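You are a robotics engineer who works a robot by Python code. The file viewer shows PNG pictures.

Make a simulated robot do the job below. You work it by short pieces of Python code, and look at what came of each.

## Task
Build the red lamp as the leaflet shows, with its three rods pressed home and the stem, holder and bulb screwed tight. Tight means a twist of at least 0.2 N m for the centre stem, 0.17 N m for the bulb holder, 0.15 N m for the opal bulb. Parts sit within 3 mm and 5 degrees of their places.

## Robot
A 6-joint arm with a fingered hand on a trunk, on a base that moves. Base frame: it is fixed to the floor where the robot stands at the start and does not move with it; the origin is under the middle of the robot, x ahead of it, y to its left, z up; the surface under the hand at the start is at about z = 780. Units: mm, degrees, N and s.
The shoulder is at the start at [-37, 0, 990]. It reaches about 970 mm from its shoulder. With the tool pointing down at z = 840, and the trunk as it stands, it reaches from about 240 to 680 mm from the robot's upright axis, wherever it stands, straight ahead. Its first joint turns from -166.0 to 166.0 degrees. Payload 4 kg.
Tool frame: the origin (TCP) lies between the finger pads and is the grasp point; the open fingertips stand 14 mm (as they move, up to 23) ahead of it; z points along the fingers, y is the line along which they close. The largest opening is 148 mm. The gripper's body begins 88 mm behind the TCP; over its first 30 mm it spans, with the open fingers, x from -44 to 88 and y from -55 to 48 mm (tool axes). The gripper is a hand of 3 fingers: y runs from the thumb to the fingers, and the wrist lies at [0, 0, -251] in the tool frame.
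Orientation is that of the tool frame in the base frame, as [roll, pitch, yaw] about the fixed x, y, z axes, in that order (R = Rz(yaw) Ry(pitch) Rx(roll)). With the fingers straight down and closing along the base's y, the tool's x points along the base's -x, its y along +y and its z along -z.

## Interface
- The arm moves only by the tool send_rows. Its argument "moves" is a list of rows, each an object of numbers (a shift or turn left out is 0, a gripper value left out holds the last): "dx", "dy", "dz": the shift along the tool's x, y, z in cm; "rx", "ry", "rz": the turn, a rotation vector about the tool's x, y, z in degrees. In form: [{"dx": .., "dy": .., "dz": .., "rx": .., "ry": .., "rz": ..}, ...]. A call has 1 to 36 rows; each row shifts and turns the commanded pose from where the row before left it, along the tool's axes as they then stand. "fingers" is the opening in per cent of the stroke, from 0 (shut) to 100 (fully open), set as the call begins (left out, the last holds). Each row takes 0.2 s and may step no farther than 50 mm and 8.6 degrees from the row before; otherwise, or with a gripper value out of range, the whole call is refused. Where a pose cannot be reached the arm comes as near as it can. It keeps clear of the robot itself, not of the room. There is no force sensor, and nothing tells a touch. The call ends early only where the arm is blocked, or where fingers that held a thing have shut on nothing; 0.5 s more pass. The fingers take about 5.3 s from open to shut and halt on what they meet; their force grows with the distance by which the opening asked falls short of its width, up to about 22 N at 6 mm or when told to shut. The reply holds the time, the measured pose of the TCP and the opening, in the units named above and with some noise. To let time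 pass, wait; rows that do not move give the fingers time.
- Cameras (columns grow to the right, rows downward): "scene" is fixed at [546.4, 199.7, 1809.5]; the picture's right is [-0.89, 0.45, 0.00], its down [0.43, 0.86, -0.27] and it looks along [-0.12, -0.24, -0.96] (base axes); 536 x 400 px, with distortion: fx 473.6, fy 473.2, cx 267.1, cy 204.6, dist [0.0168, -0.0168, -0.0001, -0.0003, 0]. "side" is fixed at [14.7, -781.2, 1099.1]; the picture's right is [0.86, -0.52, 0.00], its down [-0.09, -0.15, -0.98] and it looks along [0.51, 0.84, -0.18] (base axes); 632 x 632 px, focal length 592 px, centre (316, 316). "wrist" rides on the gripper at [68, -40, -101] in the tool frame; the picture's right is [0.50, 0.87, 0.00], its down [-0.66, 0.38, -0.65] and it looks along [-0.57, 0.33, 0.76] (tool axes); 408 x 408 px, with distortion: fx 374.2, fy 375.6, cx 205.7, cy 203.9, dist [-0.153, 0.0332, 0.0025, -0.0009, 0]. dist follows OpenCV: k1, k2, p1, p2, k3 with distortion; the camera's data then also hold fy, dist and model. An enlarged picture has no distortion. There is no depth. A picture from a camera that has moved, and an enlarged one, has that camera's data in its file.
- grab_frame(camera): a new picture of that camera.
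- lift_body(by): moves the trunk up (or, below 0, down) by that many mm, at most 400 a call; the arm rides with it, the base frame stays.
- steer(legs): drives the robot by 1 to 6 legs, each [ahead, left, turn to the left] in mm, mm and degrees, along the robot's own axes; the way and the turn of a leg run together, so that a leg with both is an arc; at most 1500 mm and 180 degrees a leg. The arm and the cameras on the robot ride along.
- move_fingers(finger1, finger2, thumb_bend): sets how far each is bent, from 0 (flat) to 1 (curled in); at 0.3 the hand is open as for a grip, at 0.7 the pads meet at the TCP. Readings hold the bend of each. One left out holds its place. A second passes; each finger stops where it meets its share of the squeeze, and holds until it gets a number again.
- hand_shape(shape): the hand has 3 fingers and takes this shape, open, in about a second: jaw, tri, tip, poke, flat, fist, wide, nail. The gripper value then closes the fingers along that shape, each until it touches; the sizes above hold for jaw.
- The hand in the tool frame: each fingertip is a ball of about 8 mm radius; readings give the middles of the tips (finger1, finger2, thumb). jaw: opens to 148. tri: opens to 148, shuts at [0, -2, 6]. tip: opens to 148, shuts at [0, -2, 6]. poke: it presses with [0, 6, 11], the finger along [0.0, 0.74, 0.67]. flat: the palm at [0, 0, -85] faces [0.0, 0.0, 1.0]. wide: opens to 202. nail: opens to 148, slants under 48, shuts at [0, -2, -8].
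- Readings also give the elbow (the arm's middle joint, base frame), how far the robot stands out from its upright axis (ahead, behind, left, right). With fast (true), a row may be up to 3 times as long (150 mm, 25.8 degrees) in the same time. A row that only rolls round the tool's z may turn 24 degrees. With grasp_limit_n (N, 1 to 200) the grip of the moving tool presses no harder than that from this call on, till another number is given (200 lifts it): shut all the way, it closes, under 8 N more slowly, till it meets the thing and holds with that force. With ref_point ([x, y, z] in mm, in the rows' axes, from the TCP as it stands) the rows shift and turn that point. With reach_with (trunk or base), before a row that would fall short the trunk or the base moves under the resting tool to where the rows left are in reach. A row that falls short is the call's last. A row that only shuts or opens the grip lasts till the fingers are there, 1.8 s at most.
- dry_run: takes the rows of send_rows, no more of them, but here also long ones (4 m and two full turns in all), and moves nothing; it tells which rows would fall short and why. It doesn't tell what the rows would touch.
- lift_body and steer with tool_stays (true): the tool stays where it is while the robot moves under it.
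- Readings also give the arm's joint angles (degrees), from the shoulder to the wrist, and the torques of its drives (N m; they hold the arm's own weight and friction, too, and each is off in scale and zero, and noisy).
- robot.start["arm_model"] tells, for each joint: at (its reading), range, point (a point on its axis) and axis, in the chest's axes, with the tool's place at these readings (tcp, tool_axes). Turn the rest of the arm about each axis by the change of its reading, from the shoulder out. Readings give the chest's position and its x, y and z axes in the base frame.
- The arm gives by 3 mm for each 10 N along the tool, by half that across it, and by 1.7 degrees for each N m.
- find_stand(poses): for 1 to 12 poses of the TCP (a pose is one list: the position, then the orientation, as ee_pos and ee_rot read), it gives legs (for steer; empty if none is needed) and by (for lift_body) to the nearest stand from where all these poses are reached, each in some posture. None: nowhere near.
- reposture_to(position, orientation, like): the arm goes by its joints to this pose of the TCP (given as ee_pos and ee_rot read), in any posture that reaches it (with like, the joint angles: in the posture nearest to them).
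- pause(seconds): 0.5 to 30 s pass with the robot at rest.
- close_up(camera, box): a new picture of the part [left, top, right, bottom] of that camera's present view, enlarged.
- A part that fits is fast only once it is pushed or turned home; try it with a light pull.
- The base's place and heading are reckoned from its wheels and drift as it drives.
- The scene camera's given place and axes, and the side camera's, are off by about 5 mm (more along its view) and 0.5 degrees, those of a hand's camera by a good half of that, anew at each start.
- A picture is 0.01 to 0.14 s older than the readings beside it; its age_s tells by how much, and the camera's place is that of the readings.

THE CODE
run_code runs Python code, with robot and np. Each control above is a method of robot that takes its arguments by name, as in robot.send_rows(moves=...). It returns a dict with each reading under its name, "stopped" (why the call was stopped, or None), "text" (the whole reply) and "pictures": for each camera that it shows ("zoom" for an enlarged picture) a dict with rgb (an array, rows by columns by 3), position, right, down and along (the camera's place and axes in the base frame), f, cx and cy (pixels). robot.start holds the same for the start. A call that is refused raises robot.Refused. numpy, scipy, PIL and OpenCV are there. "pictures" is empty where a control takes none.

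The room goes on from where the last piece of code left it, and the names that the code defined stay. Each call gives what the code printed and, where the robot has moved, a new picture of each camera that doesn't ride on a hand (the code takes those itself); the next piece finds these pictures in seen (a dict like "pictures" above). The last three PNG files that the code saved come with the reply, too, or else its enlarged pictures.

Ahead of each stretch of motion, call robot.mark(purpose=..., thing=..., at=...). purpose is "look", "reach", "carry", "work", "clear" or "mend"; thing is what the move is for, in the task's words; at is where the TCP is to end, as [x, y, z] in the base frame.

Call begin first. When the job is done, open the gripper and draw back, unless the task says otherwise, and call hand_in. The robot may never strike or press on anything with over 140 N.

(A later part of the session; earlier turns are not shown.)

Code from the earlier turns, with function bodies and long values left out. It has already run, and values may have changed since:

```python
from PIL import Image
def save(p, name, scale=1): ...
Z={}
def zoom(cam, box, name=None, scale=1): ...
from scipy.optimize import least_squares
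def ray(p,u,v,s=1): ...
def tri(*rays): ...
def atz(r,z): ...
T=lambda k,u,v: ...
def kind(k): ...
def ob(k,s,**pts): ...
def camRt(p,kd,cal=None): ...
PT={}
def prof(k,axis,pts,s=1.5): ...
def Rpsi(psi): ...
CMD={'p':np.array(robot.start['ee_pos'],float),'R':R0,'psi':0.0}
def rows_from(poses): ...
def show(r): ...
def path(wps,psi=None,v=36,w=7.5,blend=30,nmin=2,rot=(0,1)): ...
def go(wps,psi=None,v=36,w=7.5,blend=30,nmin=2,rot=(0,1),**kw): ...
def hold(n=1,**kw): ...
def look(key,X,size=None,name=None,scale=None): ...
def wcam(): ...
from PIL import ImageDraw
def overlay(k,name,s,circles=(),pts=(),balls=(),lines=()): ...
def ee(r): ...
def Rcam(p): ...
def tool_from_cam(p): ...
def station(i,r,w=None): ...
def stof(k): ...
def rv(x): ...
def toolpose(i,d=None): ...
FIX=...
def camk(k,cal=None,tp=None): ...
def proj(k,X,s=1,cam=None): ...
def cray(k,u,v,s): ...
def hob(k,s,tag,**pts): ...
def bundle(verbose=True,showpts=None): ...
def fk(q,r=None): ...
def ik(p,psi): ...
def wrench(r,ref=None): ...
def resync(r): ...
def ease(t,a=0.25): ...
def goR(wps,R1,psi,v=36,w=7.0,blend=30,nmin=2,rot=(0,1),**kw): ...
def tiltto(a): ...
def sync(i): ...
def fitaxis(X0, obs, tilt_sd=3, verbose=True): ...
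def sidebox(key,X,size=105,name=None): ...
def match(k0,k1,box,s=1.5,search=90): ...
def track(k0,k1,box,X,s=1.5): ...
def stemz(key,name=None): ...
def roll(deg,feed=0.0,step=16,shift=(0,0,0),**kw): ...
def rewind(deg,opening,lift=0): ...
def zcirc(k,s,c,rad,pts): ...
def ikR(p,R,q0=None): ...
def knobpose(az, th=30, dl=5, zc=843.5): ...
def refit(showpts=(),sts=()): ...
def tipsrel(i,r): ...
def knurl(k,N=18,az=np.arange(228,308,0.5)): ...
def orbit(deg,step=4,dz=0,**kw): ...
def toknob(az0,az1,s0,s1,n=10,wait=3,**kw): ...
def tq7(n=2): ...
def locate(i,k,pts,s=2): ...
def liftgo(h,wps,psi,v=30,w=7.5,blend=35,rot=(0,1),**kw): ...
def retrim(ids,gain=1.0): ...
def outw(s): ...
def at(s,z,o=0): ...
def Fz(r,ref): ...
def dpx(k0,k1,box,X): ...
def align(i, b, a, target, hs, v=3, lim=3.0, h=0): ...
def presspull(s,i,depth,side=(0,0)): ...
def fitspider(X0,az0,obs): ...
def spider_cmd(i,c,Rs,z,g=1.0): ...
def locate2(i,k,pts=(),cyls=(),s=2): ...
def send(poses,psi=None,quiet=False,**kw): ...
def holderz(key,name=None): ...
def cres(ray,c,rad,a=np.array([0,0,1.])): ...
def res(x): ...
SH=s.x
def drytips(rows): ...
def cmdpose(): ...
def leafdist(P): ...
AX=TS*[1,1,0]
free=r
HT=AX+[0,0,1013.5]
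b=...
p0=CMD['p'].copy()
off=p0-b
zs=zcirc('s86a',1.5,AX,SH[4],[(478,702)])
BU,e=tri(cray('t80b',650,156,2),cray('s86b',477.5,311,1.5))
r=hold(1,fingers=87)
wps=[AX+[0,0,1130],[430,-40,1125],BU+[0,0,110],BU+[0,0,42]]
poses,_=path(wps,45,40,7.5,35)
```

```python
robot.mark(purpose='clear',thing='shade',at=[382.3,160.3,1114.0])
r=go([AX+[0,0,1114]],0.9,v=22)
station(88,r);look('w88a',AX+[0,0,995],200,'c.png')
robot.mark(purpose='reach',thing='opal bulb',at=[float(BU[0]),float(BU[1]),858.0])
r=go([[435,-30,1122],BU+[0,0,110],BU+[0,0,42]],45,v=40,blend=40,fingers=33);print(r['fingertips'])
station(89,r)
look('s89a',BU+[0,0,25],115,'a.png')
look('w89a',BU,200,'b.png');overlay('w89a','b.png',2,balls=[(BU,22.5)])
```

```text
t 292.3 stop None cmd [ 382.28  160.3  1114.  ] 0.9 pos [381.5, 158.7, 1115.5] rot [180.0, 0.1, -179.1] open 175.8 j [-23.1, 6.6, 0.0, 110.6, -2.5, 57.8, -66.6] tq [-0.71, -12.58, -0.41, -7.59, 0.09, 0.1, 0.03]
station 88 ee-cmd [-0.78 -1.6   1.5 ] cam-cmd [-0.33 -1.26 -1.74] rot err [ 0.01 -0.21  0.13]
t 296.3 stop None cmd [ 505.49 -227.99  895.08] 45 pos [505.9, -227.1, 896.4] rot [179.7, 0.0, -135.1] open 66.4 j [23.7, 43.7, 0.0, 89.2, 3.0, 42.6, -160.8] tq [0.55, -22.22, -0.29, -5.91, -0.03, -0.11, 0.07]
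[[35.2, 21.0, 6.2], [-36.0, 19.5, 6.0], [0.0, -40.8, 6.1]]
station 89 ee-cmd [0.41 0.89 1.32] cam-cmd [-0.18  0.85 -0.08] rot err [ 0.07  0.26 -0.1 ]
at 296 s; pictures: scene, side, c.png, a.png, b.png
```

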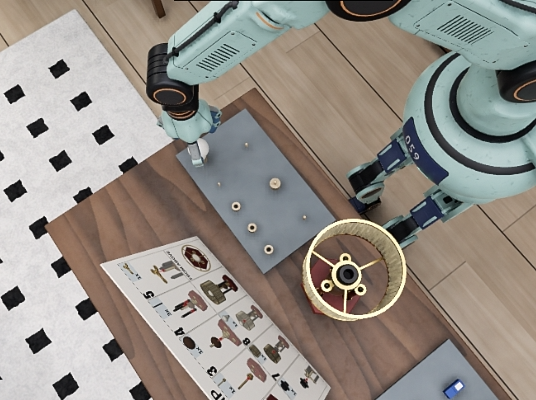

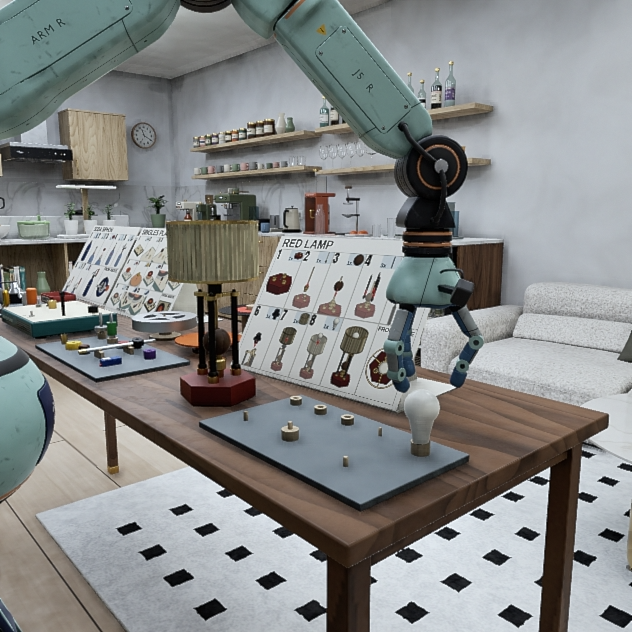

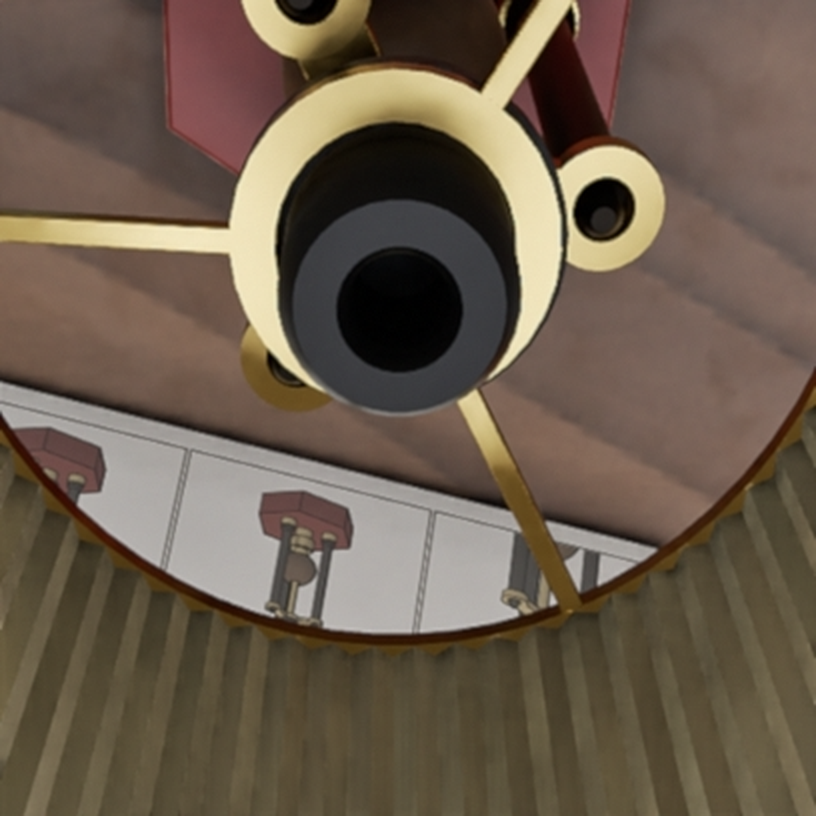

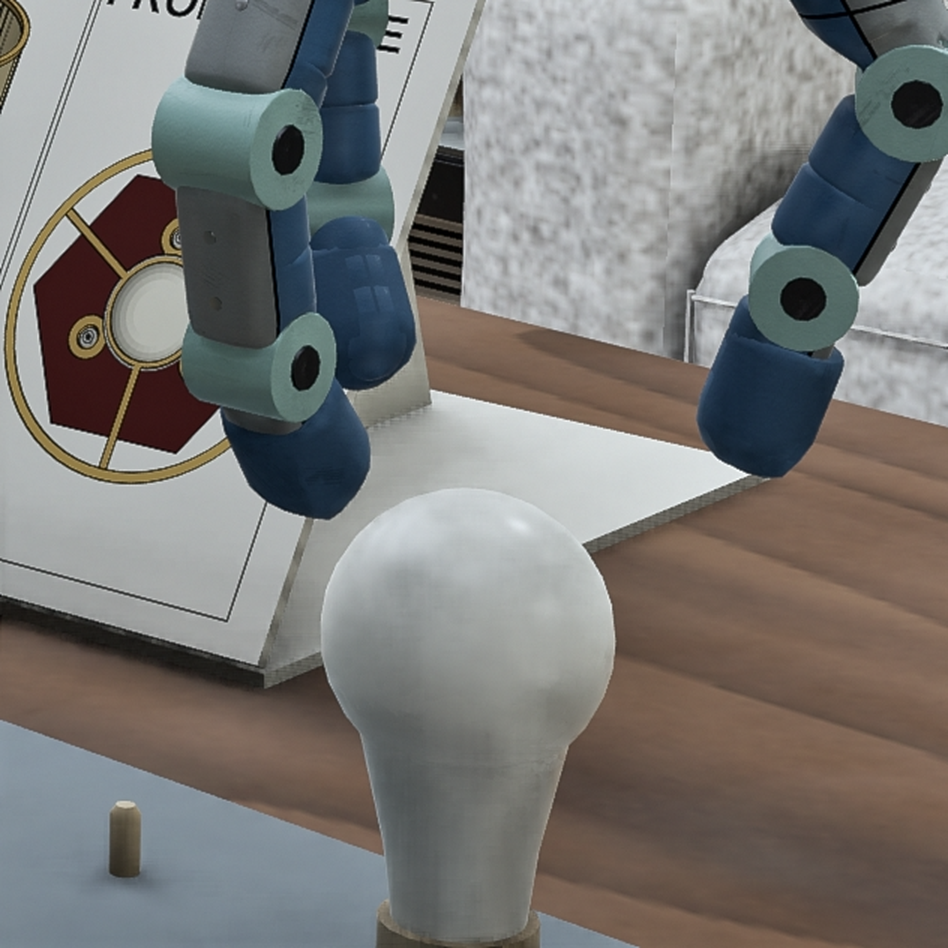

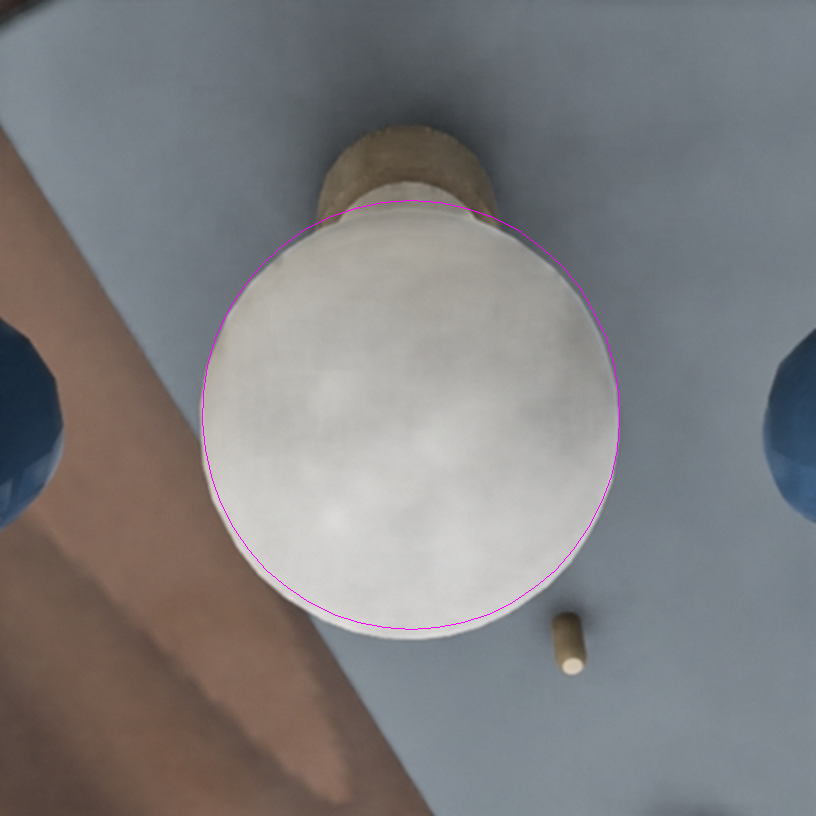

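```python
Bw=atz(cray('w89a',409.5,423,2),BU[2]);d=Bw-toolpose(89)[0];print(Bw,d);assert np.linalg.norm(d[:2])<2.5
look('t89a',AX+[0,0,1030],150,'c.png')
tg=CMD['p']+d+[0,0,4.2]
r=go([tg],45,v=16,fingers=30);free=r
r=hold(1,fingers=0,grasp_limit_n=8);print(r['fingertips'])
station(90,r)
look('s90a',BU+[0,0,-10],100,'a.png')
look('w90a',BU+[0,0,-15],260,'b.png')
```

```text
[ 505.7  -227.91  853.08] [  0.18  -0.79 -42.41]
t 297.5 stop None cmd [ 505.67 -228.77  856.87] 45 pos [505.7, -230.4, 857.6] rot [179.7, -0.2, -135.3] open 60.5 j [23.8, 48.0, 0.0, 88.3, 3.3, 39.1, -161.0] tq [0.22, -23.33, -0.69, -5.81, 0.05, -0.17, 0.09]
t 298.8 stop None cmd [ 505.67 -228.77  856.87] 45 pos [505.6, -230.1, 857.5] rot [179.7, -0.2, -135.3] open 39.0 j [23.7, 47.9, 0.0, 88.4, 3.3, 39.1, -161.0] tq [0.48, -22.91, -0.51, -6.06, 0.11, -0.03, 0.05]
[[22.7, 13.2, 6.3], [-26.4, 13.8, 6.3], [0.1, -27.4, 6.1]]
station 90 ee-cmd [-0.07 -1.33  0.63] cam-cmd [ 0.04  0.54 -0.73] rot err [ 0.08  0.21 -0.19]
at 299 s; pictures: scene, side, c.png, a.png, b.png
```

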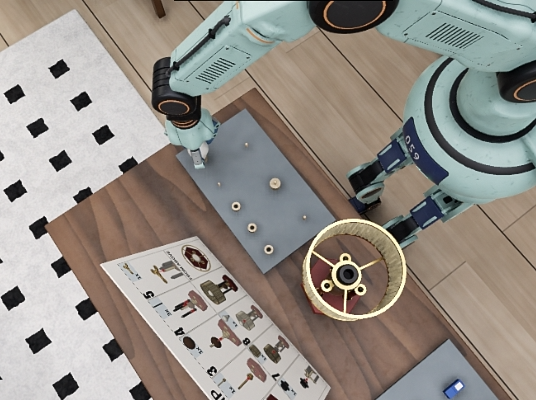

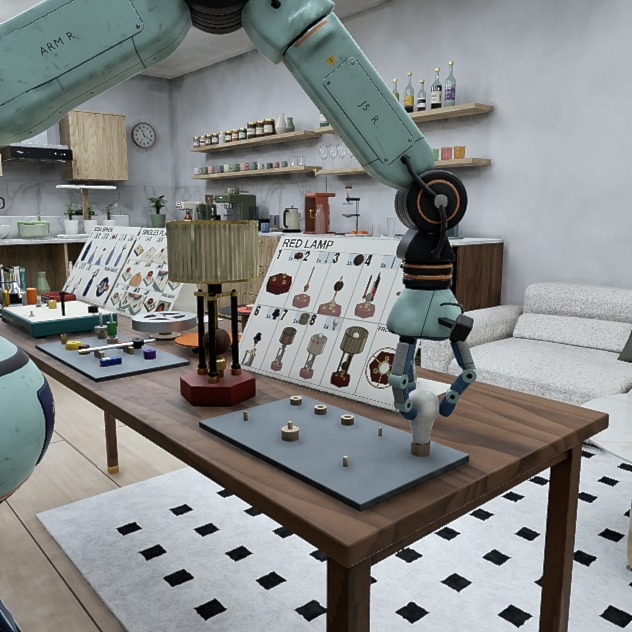

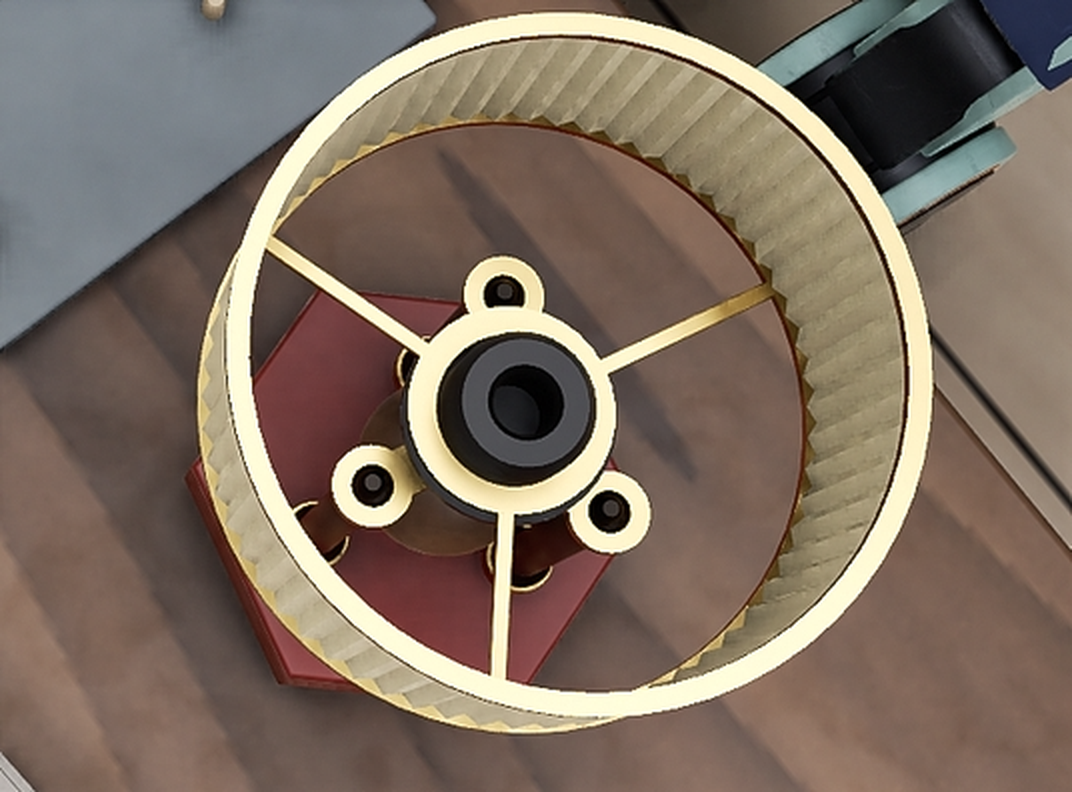

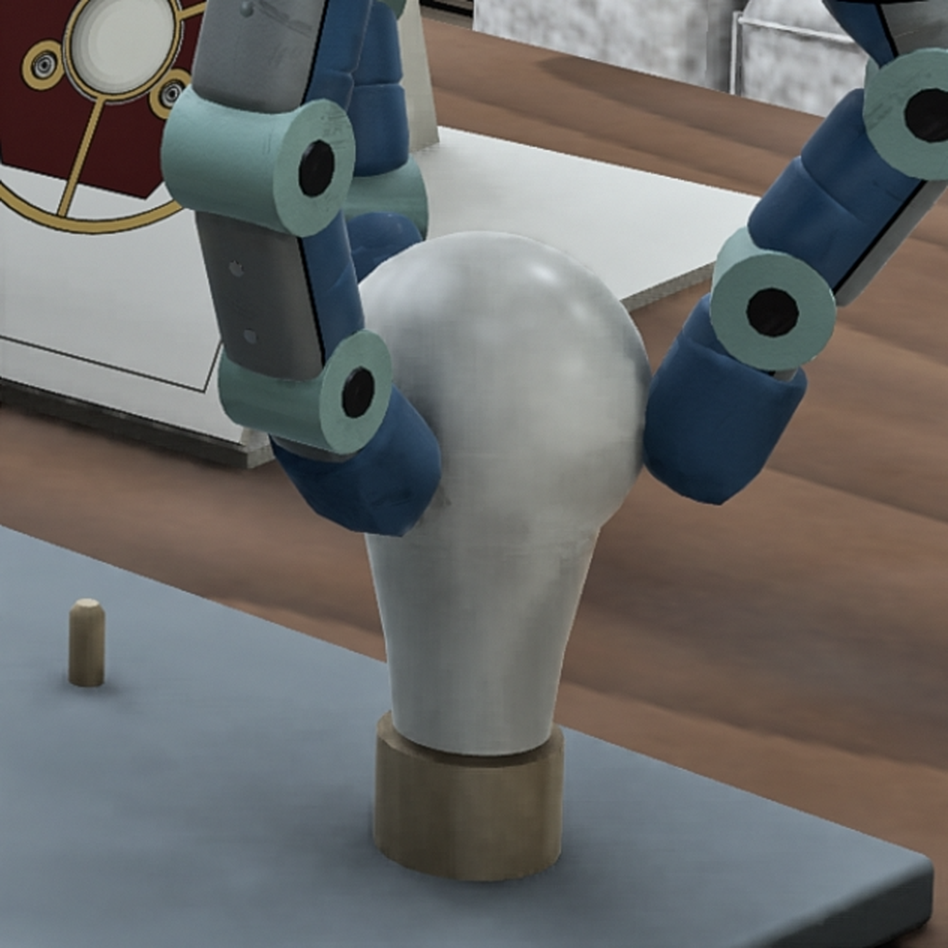

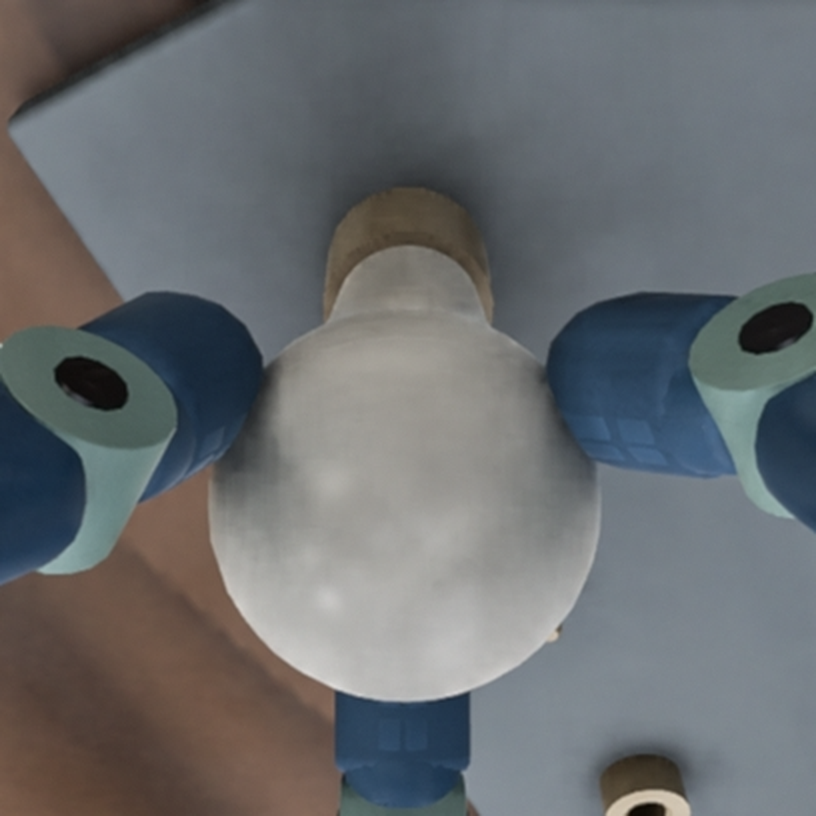

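```python
robot.mark(purpose='carry',thing='opal bulb',at=[382.3,160.3,1070.0])
wps=[BU+[0,0,130],[452,-70,1165],AX+[10,-40,1182],AX+[0,0,1180],AX+[0,0,1158]]
sv=dict(CMD);CMD['p']=CMD['p']+[0,0,20];poses,_=path(wps,99,34,7.5,40,2,(0.35,0.95));CMD.update(sv)
dh=[(round(np.linalg.norm((p-AX)[:2])),round(p[2]-68-1082.5)) for p,R in poses];print(len(poses),dh)
assert all(h>12 or d>135 or d<30 for d,h in dh)
q=None;J=[]
for p,R in poses: q,_=ikR(p,R,q);J.append(round(q[6]))
print(J);assert min(J)>=-166
r=liftgo([2,6,12,20],wps,99,v=34,blend=40,rot=(0.35,0.95));free=r;print(r['fingertips'])
station(91,r)
look('s91a',AX+[0,0,1130],70,'a.png')
look('w91a',AX+[0,0,1085],260,'b.png')
```

```text
24 [(408, -271), (408, -262), (408, -249), (408, -229), (408, -204), (402, -174), (386, -145), (364, -120), (341, -95), (319, -71), (296, -46), (273, -21), (249, 1), (219, 15), (185, 19), (152, 22), (119, 25), (86, 28), (55, 30), (30, 31), (11, 28), (2, 18), (0, 10), (0, 8)]
[-161, -161, -161, -161, -161, -160, -159, -157, -155, -156, -157, -159, -161, -162, -162, -162, -161, -161, -161, -162, -163, -164, -165, -165]
t 304.5 stop None cmd [ 382.28  160.3  1158.  ] 99 pos [381.9, 160.8, 1158.0] rot [180.0, -0.1, -81.1] open 39.3 j [-23.6, 4.4, 0.0, 105.7, -2.5, 65.1, -164.4] tq [0.07, -13.49, -0.28, -8.06, 0.1, -0.14, 0.03]
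[[22.7, 13.2, 6.3], [-25.3, 14.6, 5.9], [0.0, -26.5, 6.7]]
station 91 ee-cmd [-0.38  0.5   0.  ] cam-cmd [ 0.4   0.97 -0.59] rot err [-0.11  0.03 -0.26]
at 305 s; pictures: scene, side, a.png, b.png
```

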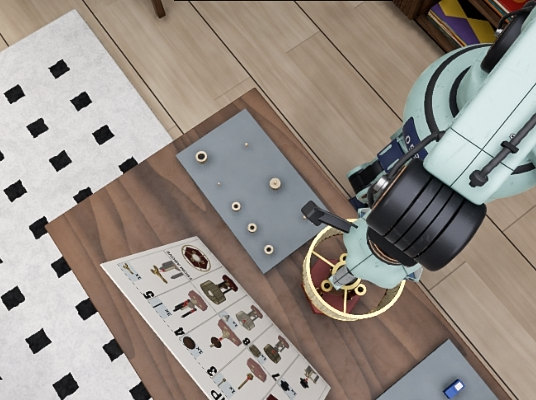

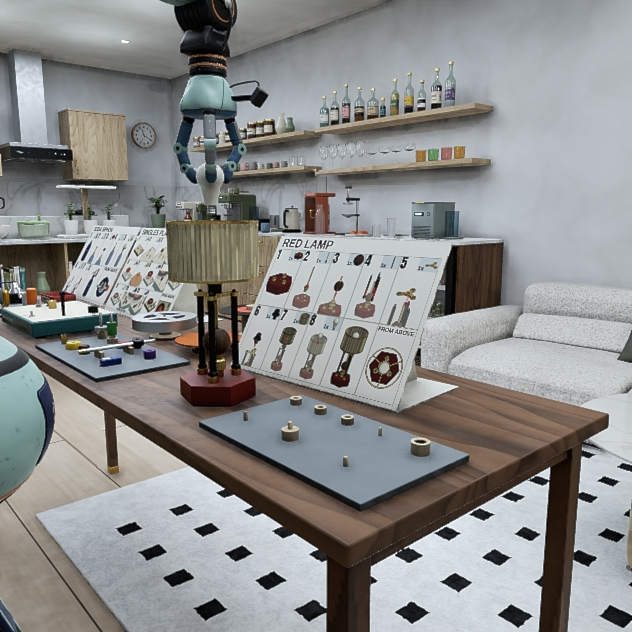

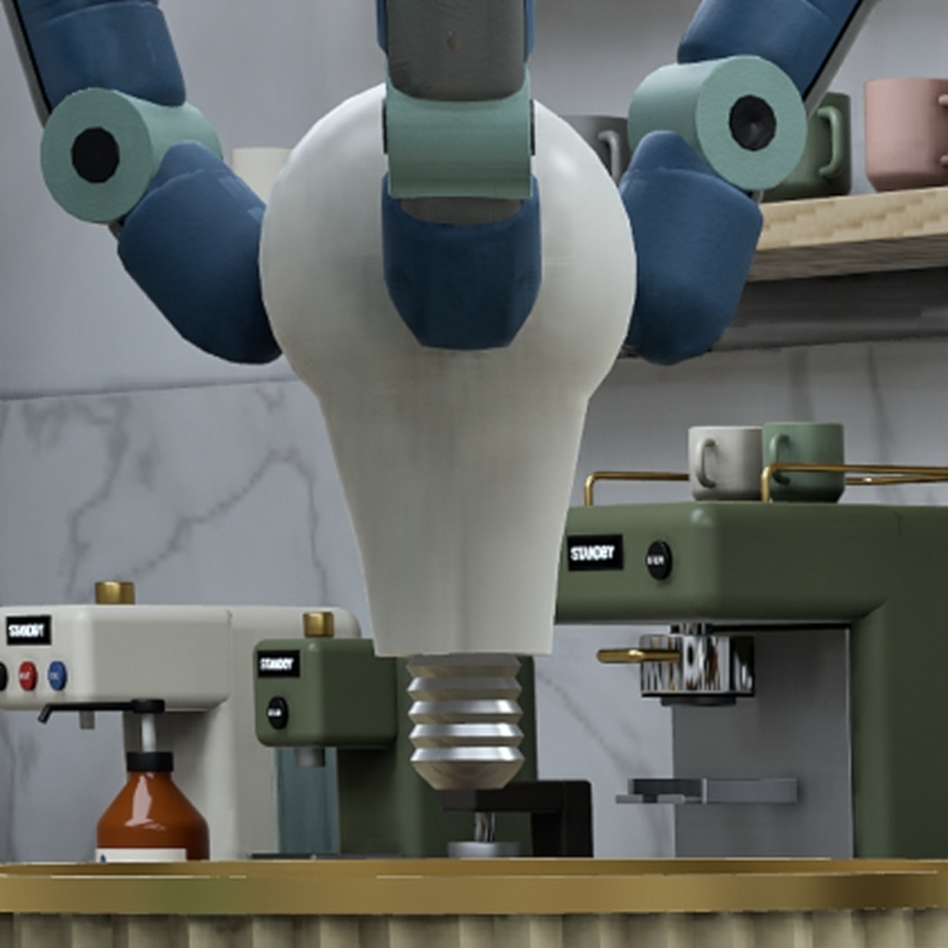

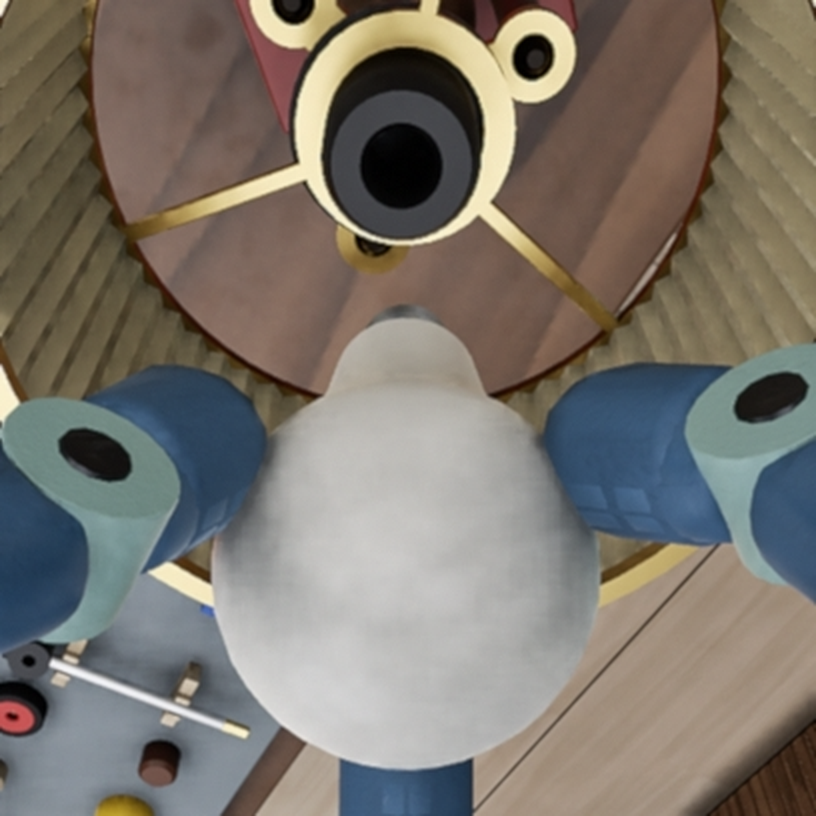

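```python
look('w91b',AX+[0,0,1040],140,'b.png')
print(proj('w91b',np.array([PT['pinA'],PT['pinB'],PT['pinC'],HT]),2))
print(zcirc('s91a',1.5,AX,0,[(468,791),(468,762),(464,655),(448,268)]))
```

```text
[[650.3   72.56]
 [199.37 -32.46]
 [351.99 411.94]
 [402.08 272.98]]
[1092.18, 1095.66, 1108.49, 1154.37]
at 305 s; pictures: b.png
```

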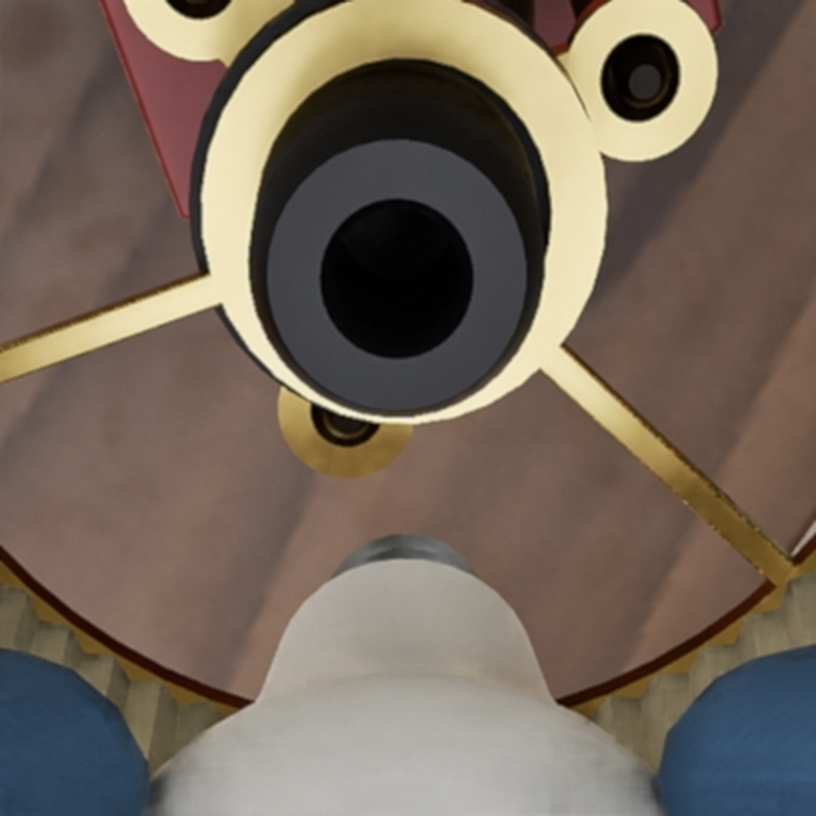

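```python
locate2(91,'w91b',pts=[(HT,(397,278.5)),(HT,(397,278.5)),(PT['pinA'],(644,80))])
b,a=fitaxis(AX+[0,0,1092],[('s91a',1.5,'c',0,0,[(468,791)]),('s91a',1.5,'c',16.3,0,[(464,655)]),('s91a',1.5,'c',62.2,0,[(448,268)]),
 ('w91a',2,'c',62.2,0,[(406,572)]),('w91b',2,'c',16.3,10.6,[(404,558),(333,579),(475,578)]),('w91b',2,'c',3.5,6.75,[(403,534),(350,555),(457,555)])])
print(b-HT,b-toolpose(91)[0])
overlay('w91b','b.png',2,circles=[(HT,8.8),(HT,15.2),(b+a*3.5,6.75),(b+a*16.3,10.6)])
def ballpts(k,c,rad,s):
    R,t=camk(k);n=c-t;D=np.linalg.norm(n);n/=D;e1=np.cross(n,R[:,1]);e1/=np.linalg.norm(e1);e2=np.cross(n,e1);an=np.linspace(0,2*np.pi,60)
    return proj(k,c+rad*D/np.sqrt(D*D-rad*rad)*(np.outer(np.cos(an),e1)+np.outer(np.sin(an),e2)),s)
save(Z['w91a'],'a.png',2);im=Image.open('a.png');d_=ImageDraw.Draw(im)
for q in ballpts('w91a',b+a*62.2,22.5,2): d_.ellipse([q[0]-1,q[1]-1,q[0]+1,q[1]+1],fill=(255,0,0))
im.save('a.png')
im=Z['t83b']['rgb'].astype(float)[140:250,220:340];Image.fromarray(np.clip(im*3,0,255).astype(np.uint8)).resize((840,770),Image.LANCZOS).save('c.png')
```

```text
locate d [-0.05 -0.71  0.05 -0.08 -0.    0.02] res(sig) [-0.09  0.26 -0.09  0.26  0.48 -0.72] true-cmd [ 0.07  0.09 -0.34]
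fit [ 381.07  161.52 1092.25   -0.2     0.31] sd [0.11 0.13 0.08 0.16 0.21] res [-0.16 -0.08 -0.27 -0.06 -0.03 -0.03  0.01 -0.04 -0.08 -0.27 -0.08  0.03 -0.17  0.03]
[-1.21  1.21 78.75] [ -1.28   1.12 -65.41]
at 305 s; pictures: b.png, a.png, c.png
```

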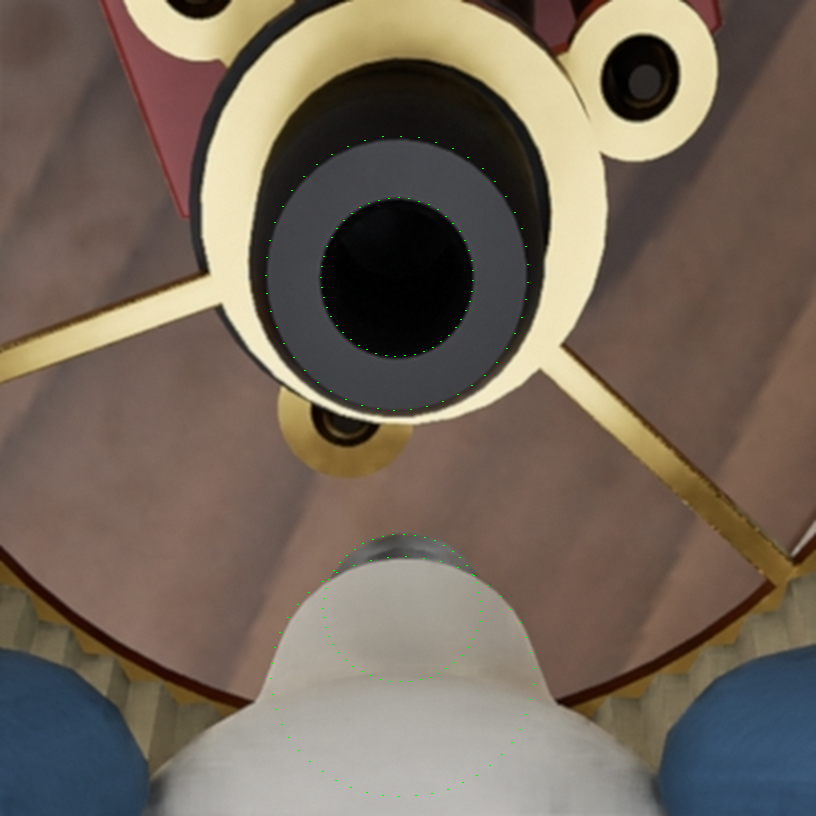

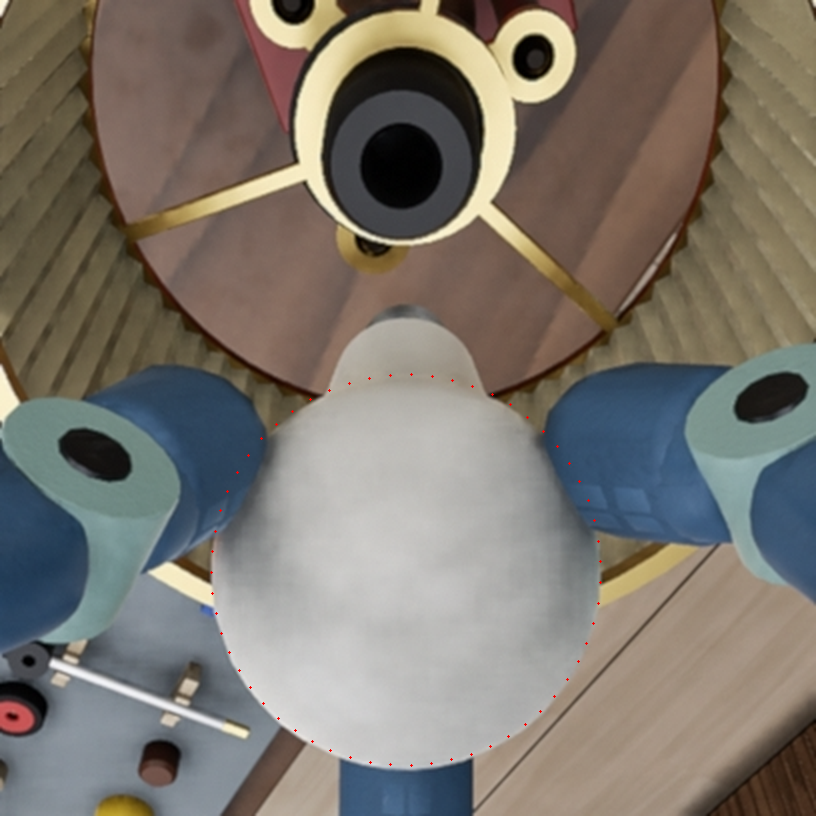

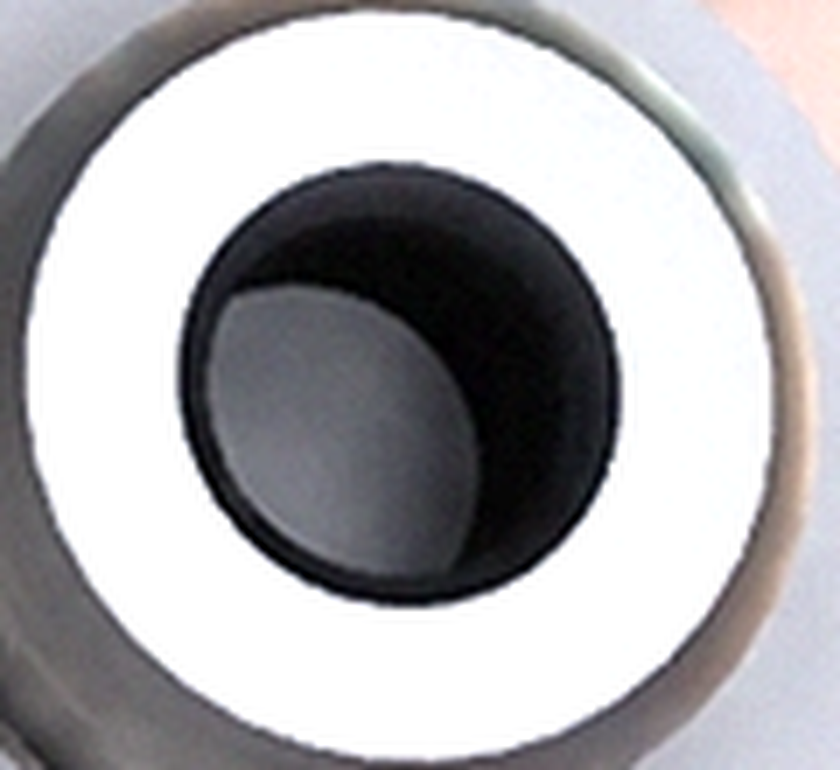

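```python
p_,R_=toolpose(91);BT=R_.T@(b-p_);AT=R_.T@a;print(BT,AT)
off=CMD['p']-b
r=go([HT+off+[0,0,40],HT+off+[0,0,-1.5]],99,v=18,blend=10);free=r
station(92,r)
look('w92a',HT+[0,0,-10],190,'b.png')
look('s92a',AX+[0,0,1090],115,'a.png')
print(proj('w92a',np.array([PT['pinA'],PT['pinB'],PT['pinC'],HT]),2))
```

```text
[-1.52  1.03 65.4 ] [-0.  0. -1.]
t 306.0 stop None cmd [ 383.5   159.09 1077.75] 99 pos [384.4, 158.7, 1077.4] rot [179.9, -0.1, -81.2] open 39.7 j [-22.7, 9.9, 0.0, 113.0, -2.7, 52.4, -164.5] tq [-0.43, -14.97, -0.34, -6.88, -0.05, -0.1, 0.07]
station 92 ee-cmd [ 0.9  -0.39 -0.35] cam-cmd [ 1.15 -0.01 -2.23] rot err [-0.16  0.1  -0.24]
[[647.11 233.86]
 [208.86 138.39]
 [359.18 531.3 ]
 [407.91 463.28]]
at 306 s; pictures: scene, side, b.png, a.png
```

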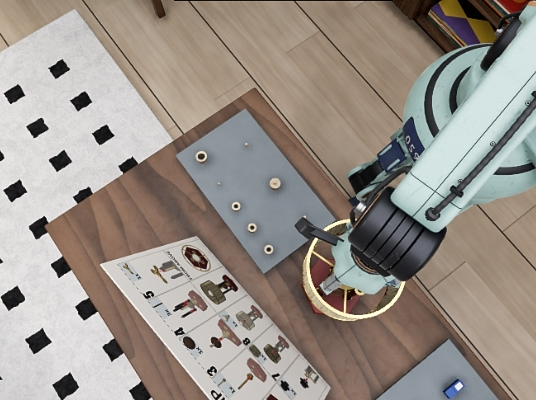

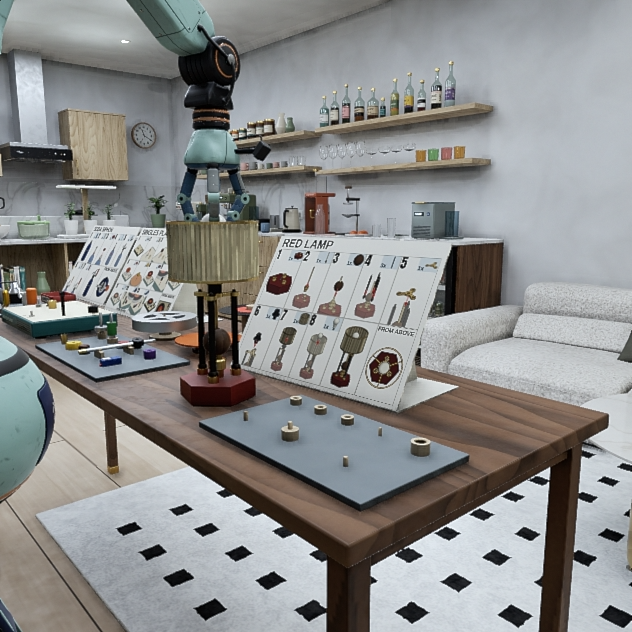

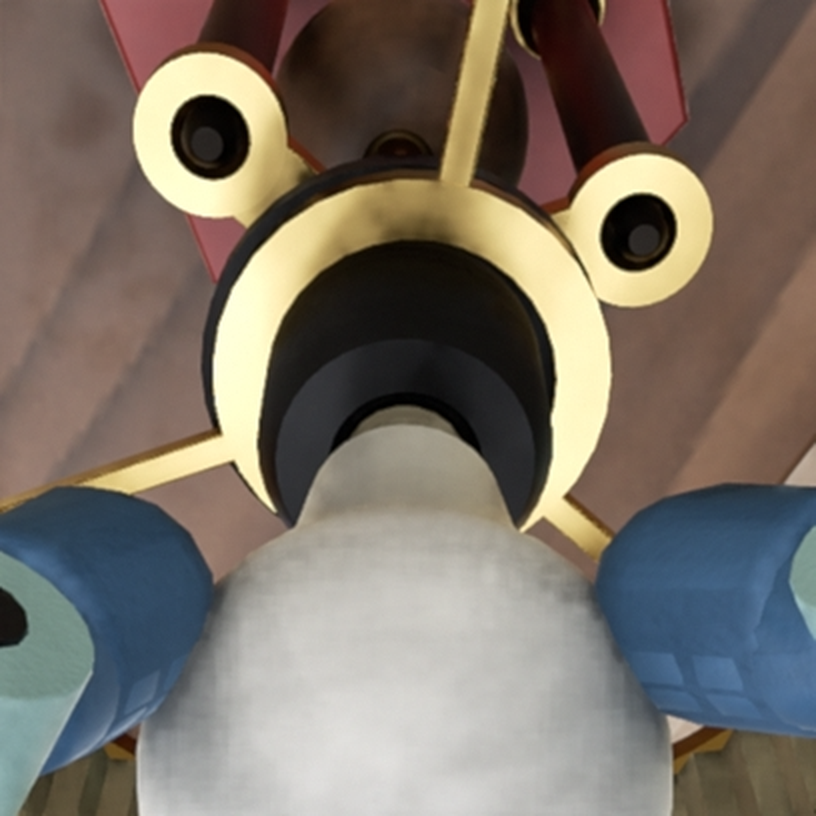

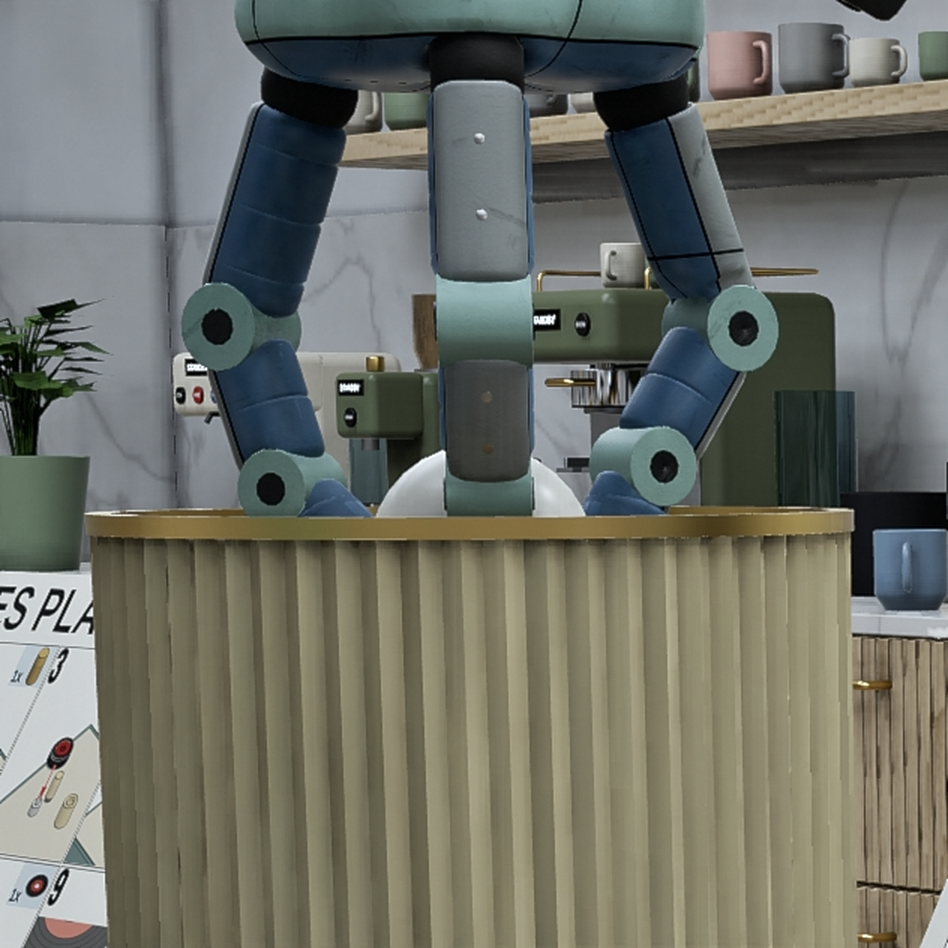

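```python
locate2(92,'w92a',pts=[(PT['pinA'],(644,239)),(PT['pinB'],(207,143))])
p_,R_=toolpose(92);b=p_+R_@BT;print(b-HT)
overlay('w92a','c.png',2,circles=[(HT,8.8),(HT,15.2),(b+a*3.5,6.75),(b+a*16.3,10.6)])
assert np.linalg.norm((b-HT)[:2])<1.5
off=CMD['p']-b
r=go([AX+off+[0,0,1004]],99,v=3);print(Fz(r,free),r['fingertips'])
station(93,r)
look('w93a',HT+[0,0,-10],190,'b.png')
look('s93a',AX+[0,0,1090],70,'a.png')
print(proj('w93a',np.array([PT['pinA'],PT['pinB'],PT['pinC'],HT]),2))
```

```text
locate d [ 0.1  -0.57 -0.08 -0.03 -0.01  0.01] res(sig) [ 0.28 -0.37 -0.1   0.09] true-cmd [ 1.16 -0.72 -1.66]
[ 1.02 -0.8  -2.81]
t 307.2 stop None cmd [ 382.47  159.89 1071.06] 99 pos [383.7, 159.3, 1072.3] rot [-180.0, -0.1, -81.2] open 39.7 j [-22.9, 10.2, 0.0, 113.7, -2.8, 51.3, -164.3] tq [-0.57, -14.5, -0.09, -7.22, 0.15, -0.01, 0.03]
[-0.5   0.74  0.38] [[22.7, 13.2, 6.3], [-25.7, 14.8, 5.3], [0.0, -26.5, 6.7]]
station 93 ee-cmd [ 1.23 -0.59  1.24] cam-cmd [ 0.93 -0.58 -0.9 ] rot err [-0.12 -0.   -0.22]
[[654.89 226.84]
 [205.09 128.6 ]
 [359.88 529.98]
 [408.27 463.62]]
at 307 s; pictures: scene, side, c.png, b.png, a.png
```

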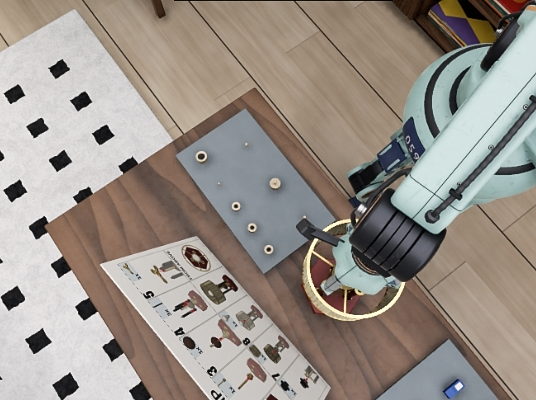

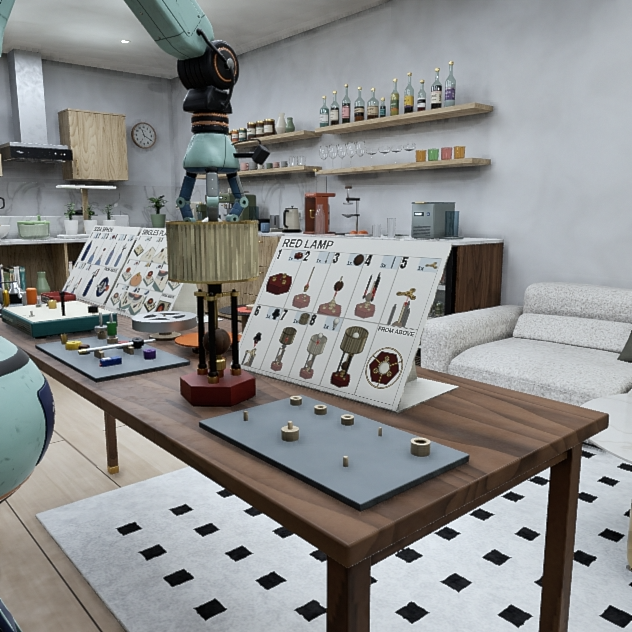

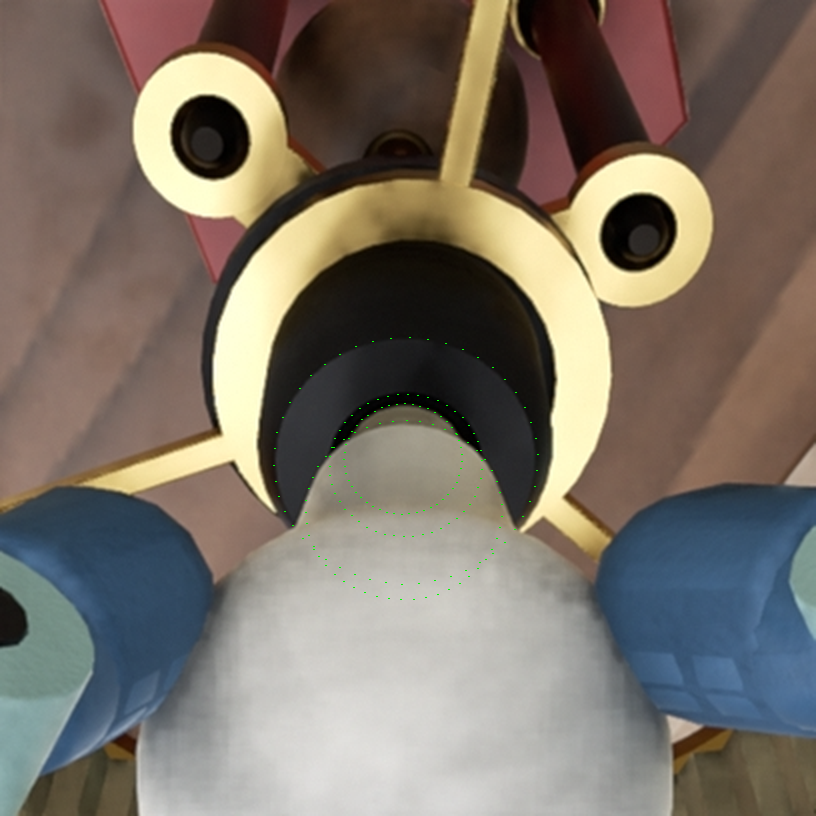

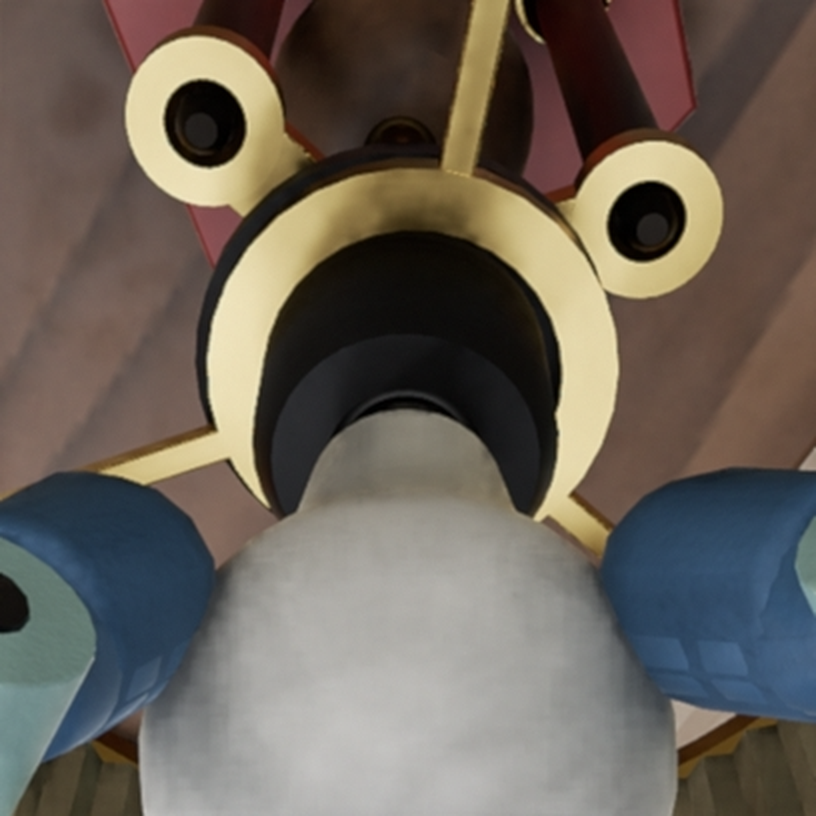

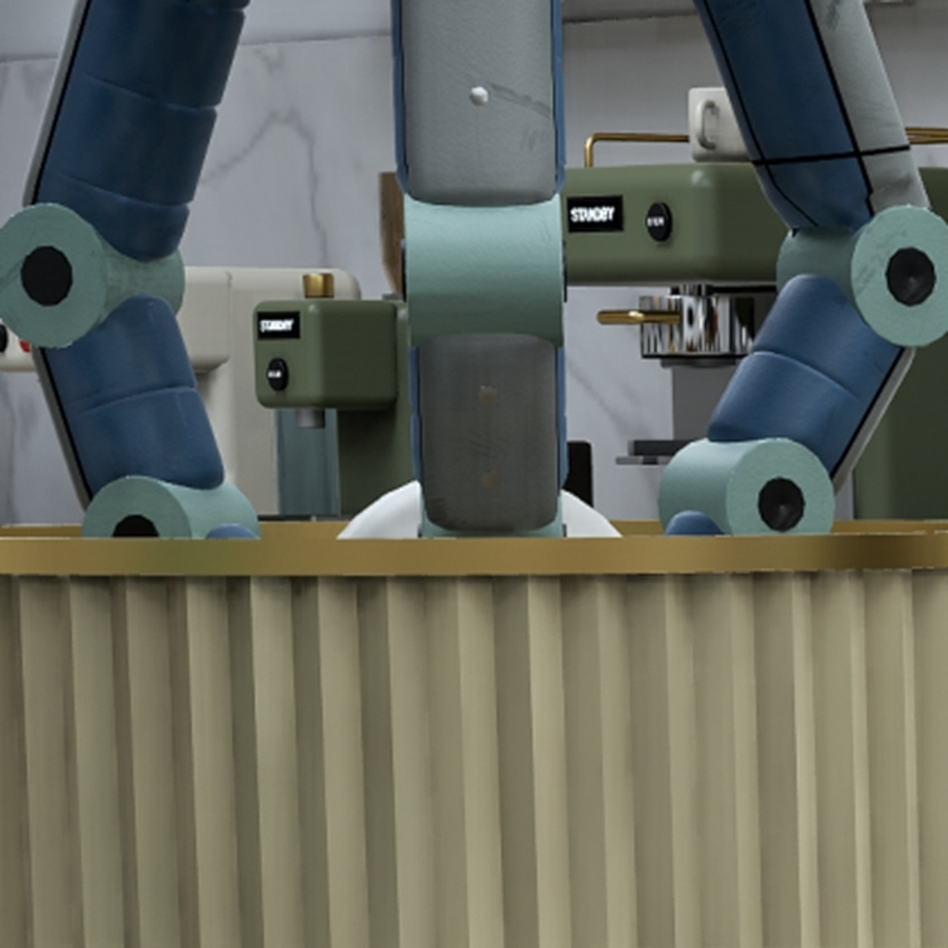

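```python
def domefit(key,pts,s=1.5):
    o=FIX['side'][1];n=(AX-o)*[1,1,0];n/=np.linalg.norm(n);e=np.array([n[1],-n[0],0]);rays=[cray(key,u,v,s) for u,v in pts]
    f=lambda x:[np.linalg.norm(np.cross(AX+x[0]*e+[0,0,x[1]]-t,d))-22.5 for t,d in rays]
    so=least_squares(f,[0,1060]);print('bulb lateral %.2f bottom z %.2f'%(so.x[0],so.x[1]-62.2),so.fun);return so.x
domefit('s93a',[(338,538),(619,534),(418,480),(565,489)])
r=go([CMD['p']+[-0.5,0.4,-3]],99,v=2);print(Fz(r,free),r['fingertips'])
station(94,r)
look('w94a',HT+[0,0,-10],190,'b.png')
look('s94a',AX+[0,0,1090],70,'a.png')
```

```text
bulb lateral -0.19 bottom z 1005.35 [-0.12 -0.22  0.05  0.19]
t 308.0 stop None cmd [ 381.97  160.29 1068.06] 99 pos [384.4, 160.4, 1069.8] rot [-180.0, -0.1, -81.2] open 39.8 j [-23.1, 10.4, 0.0, 113.9, -2.8, 51.0, -164.0] tq [-1.26, -12.39, 0.02, -5.55, 0.45, -0.07, 0.09]
[-1.03  2.23 -5.05] [[22.7, 13.2, 6.3], [-24.0, 13.7, 5.1], [0.0, -26.5, 6.7]]
station 94 ee-cmd [2.43 0.11 1.74] cam-cmd [1.91 0.06 0.28] rot err [-0.16  0.02 -0.34]
at 308 s; pictures: scene, side, b.png, a.png
```

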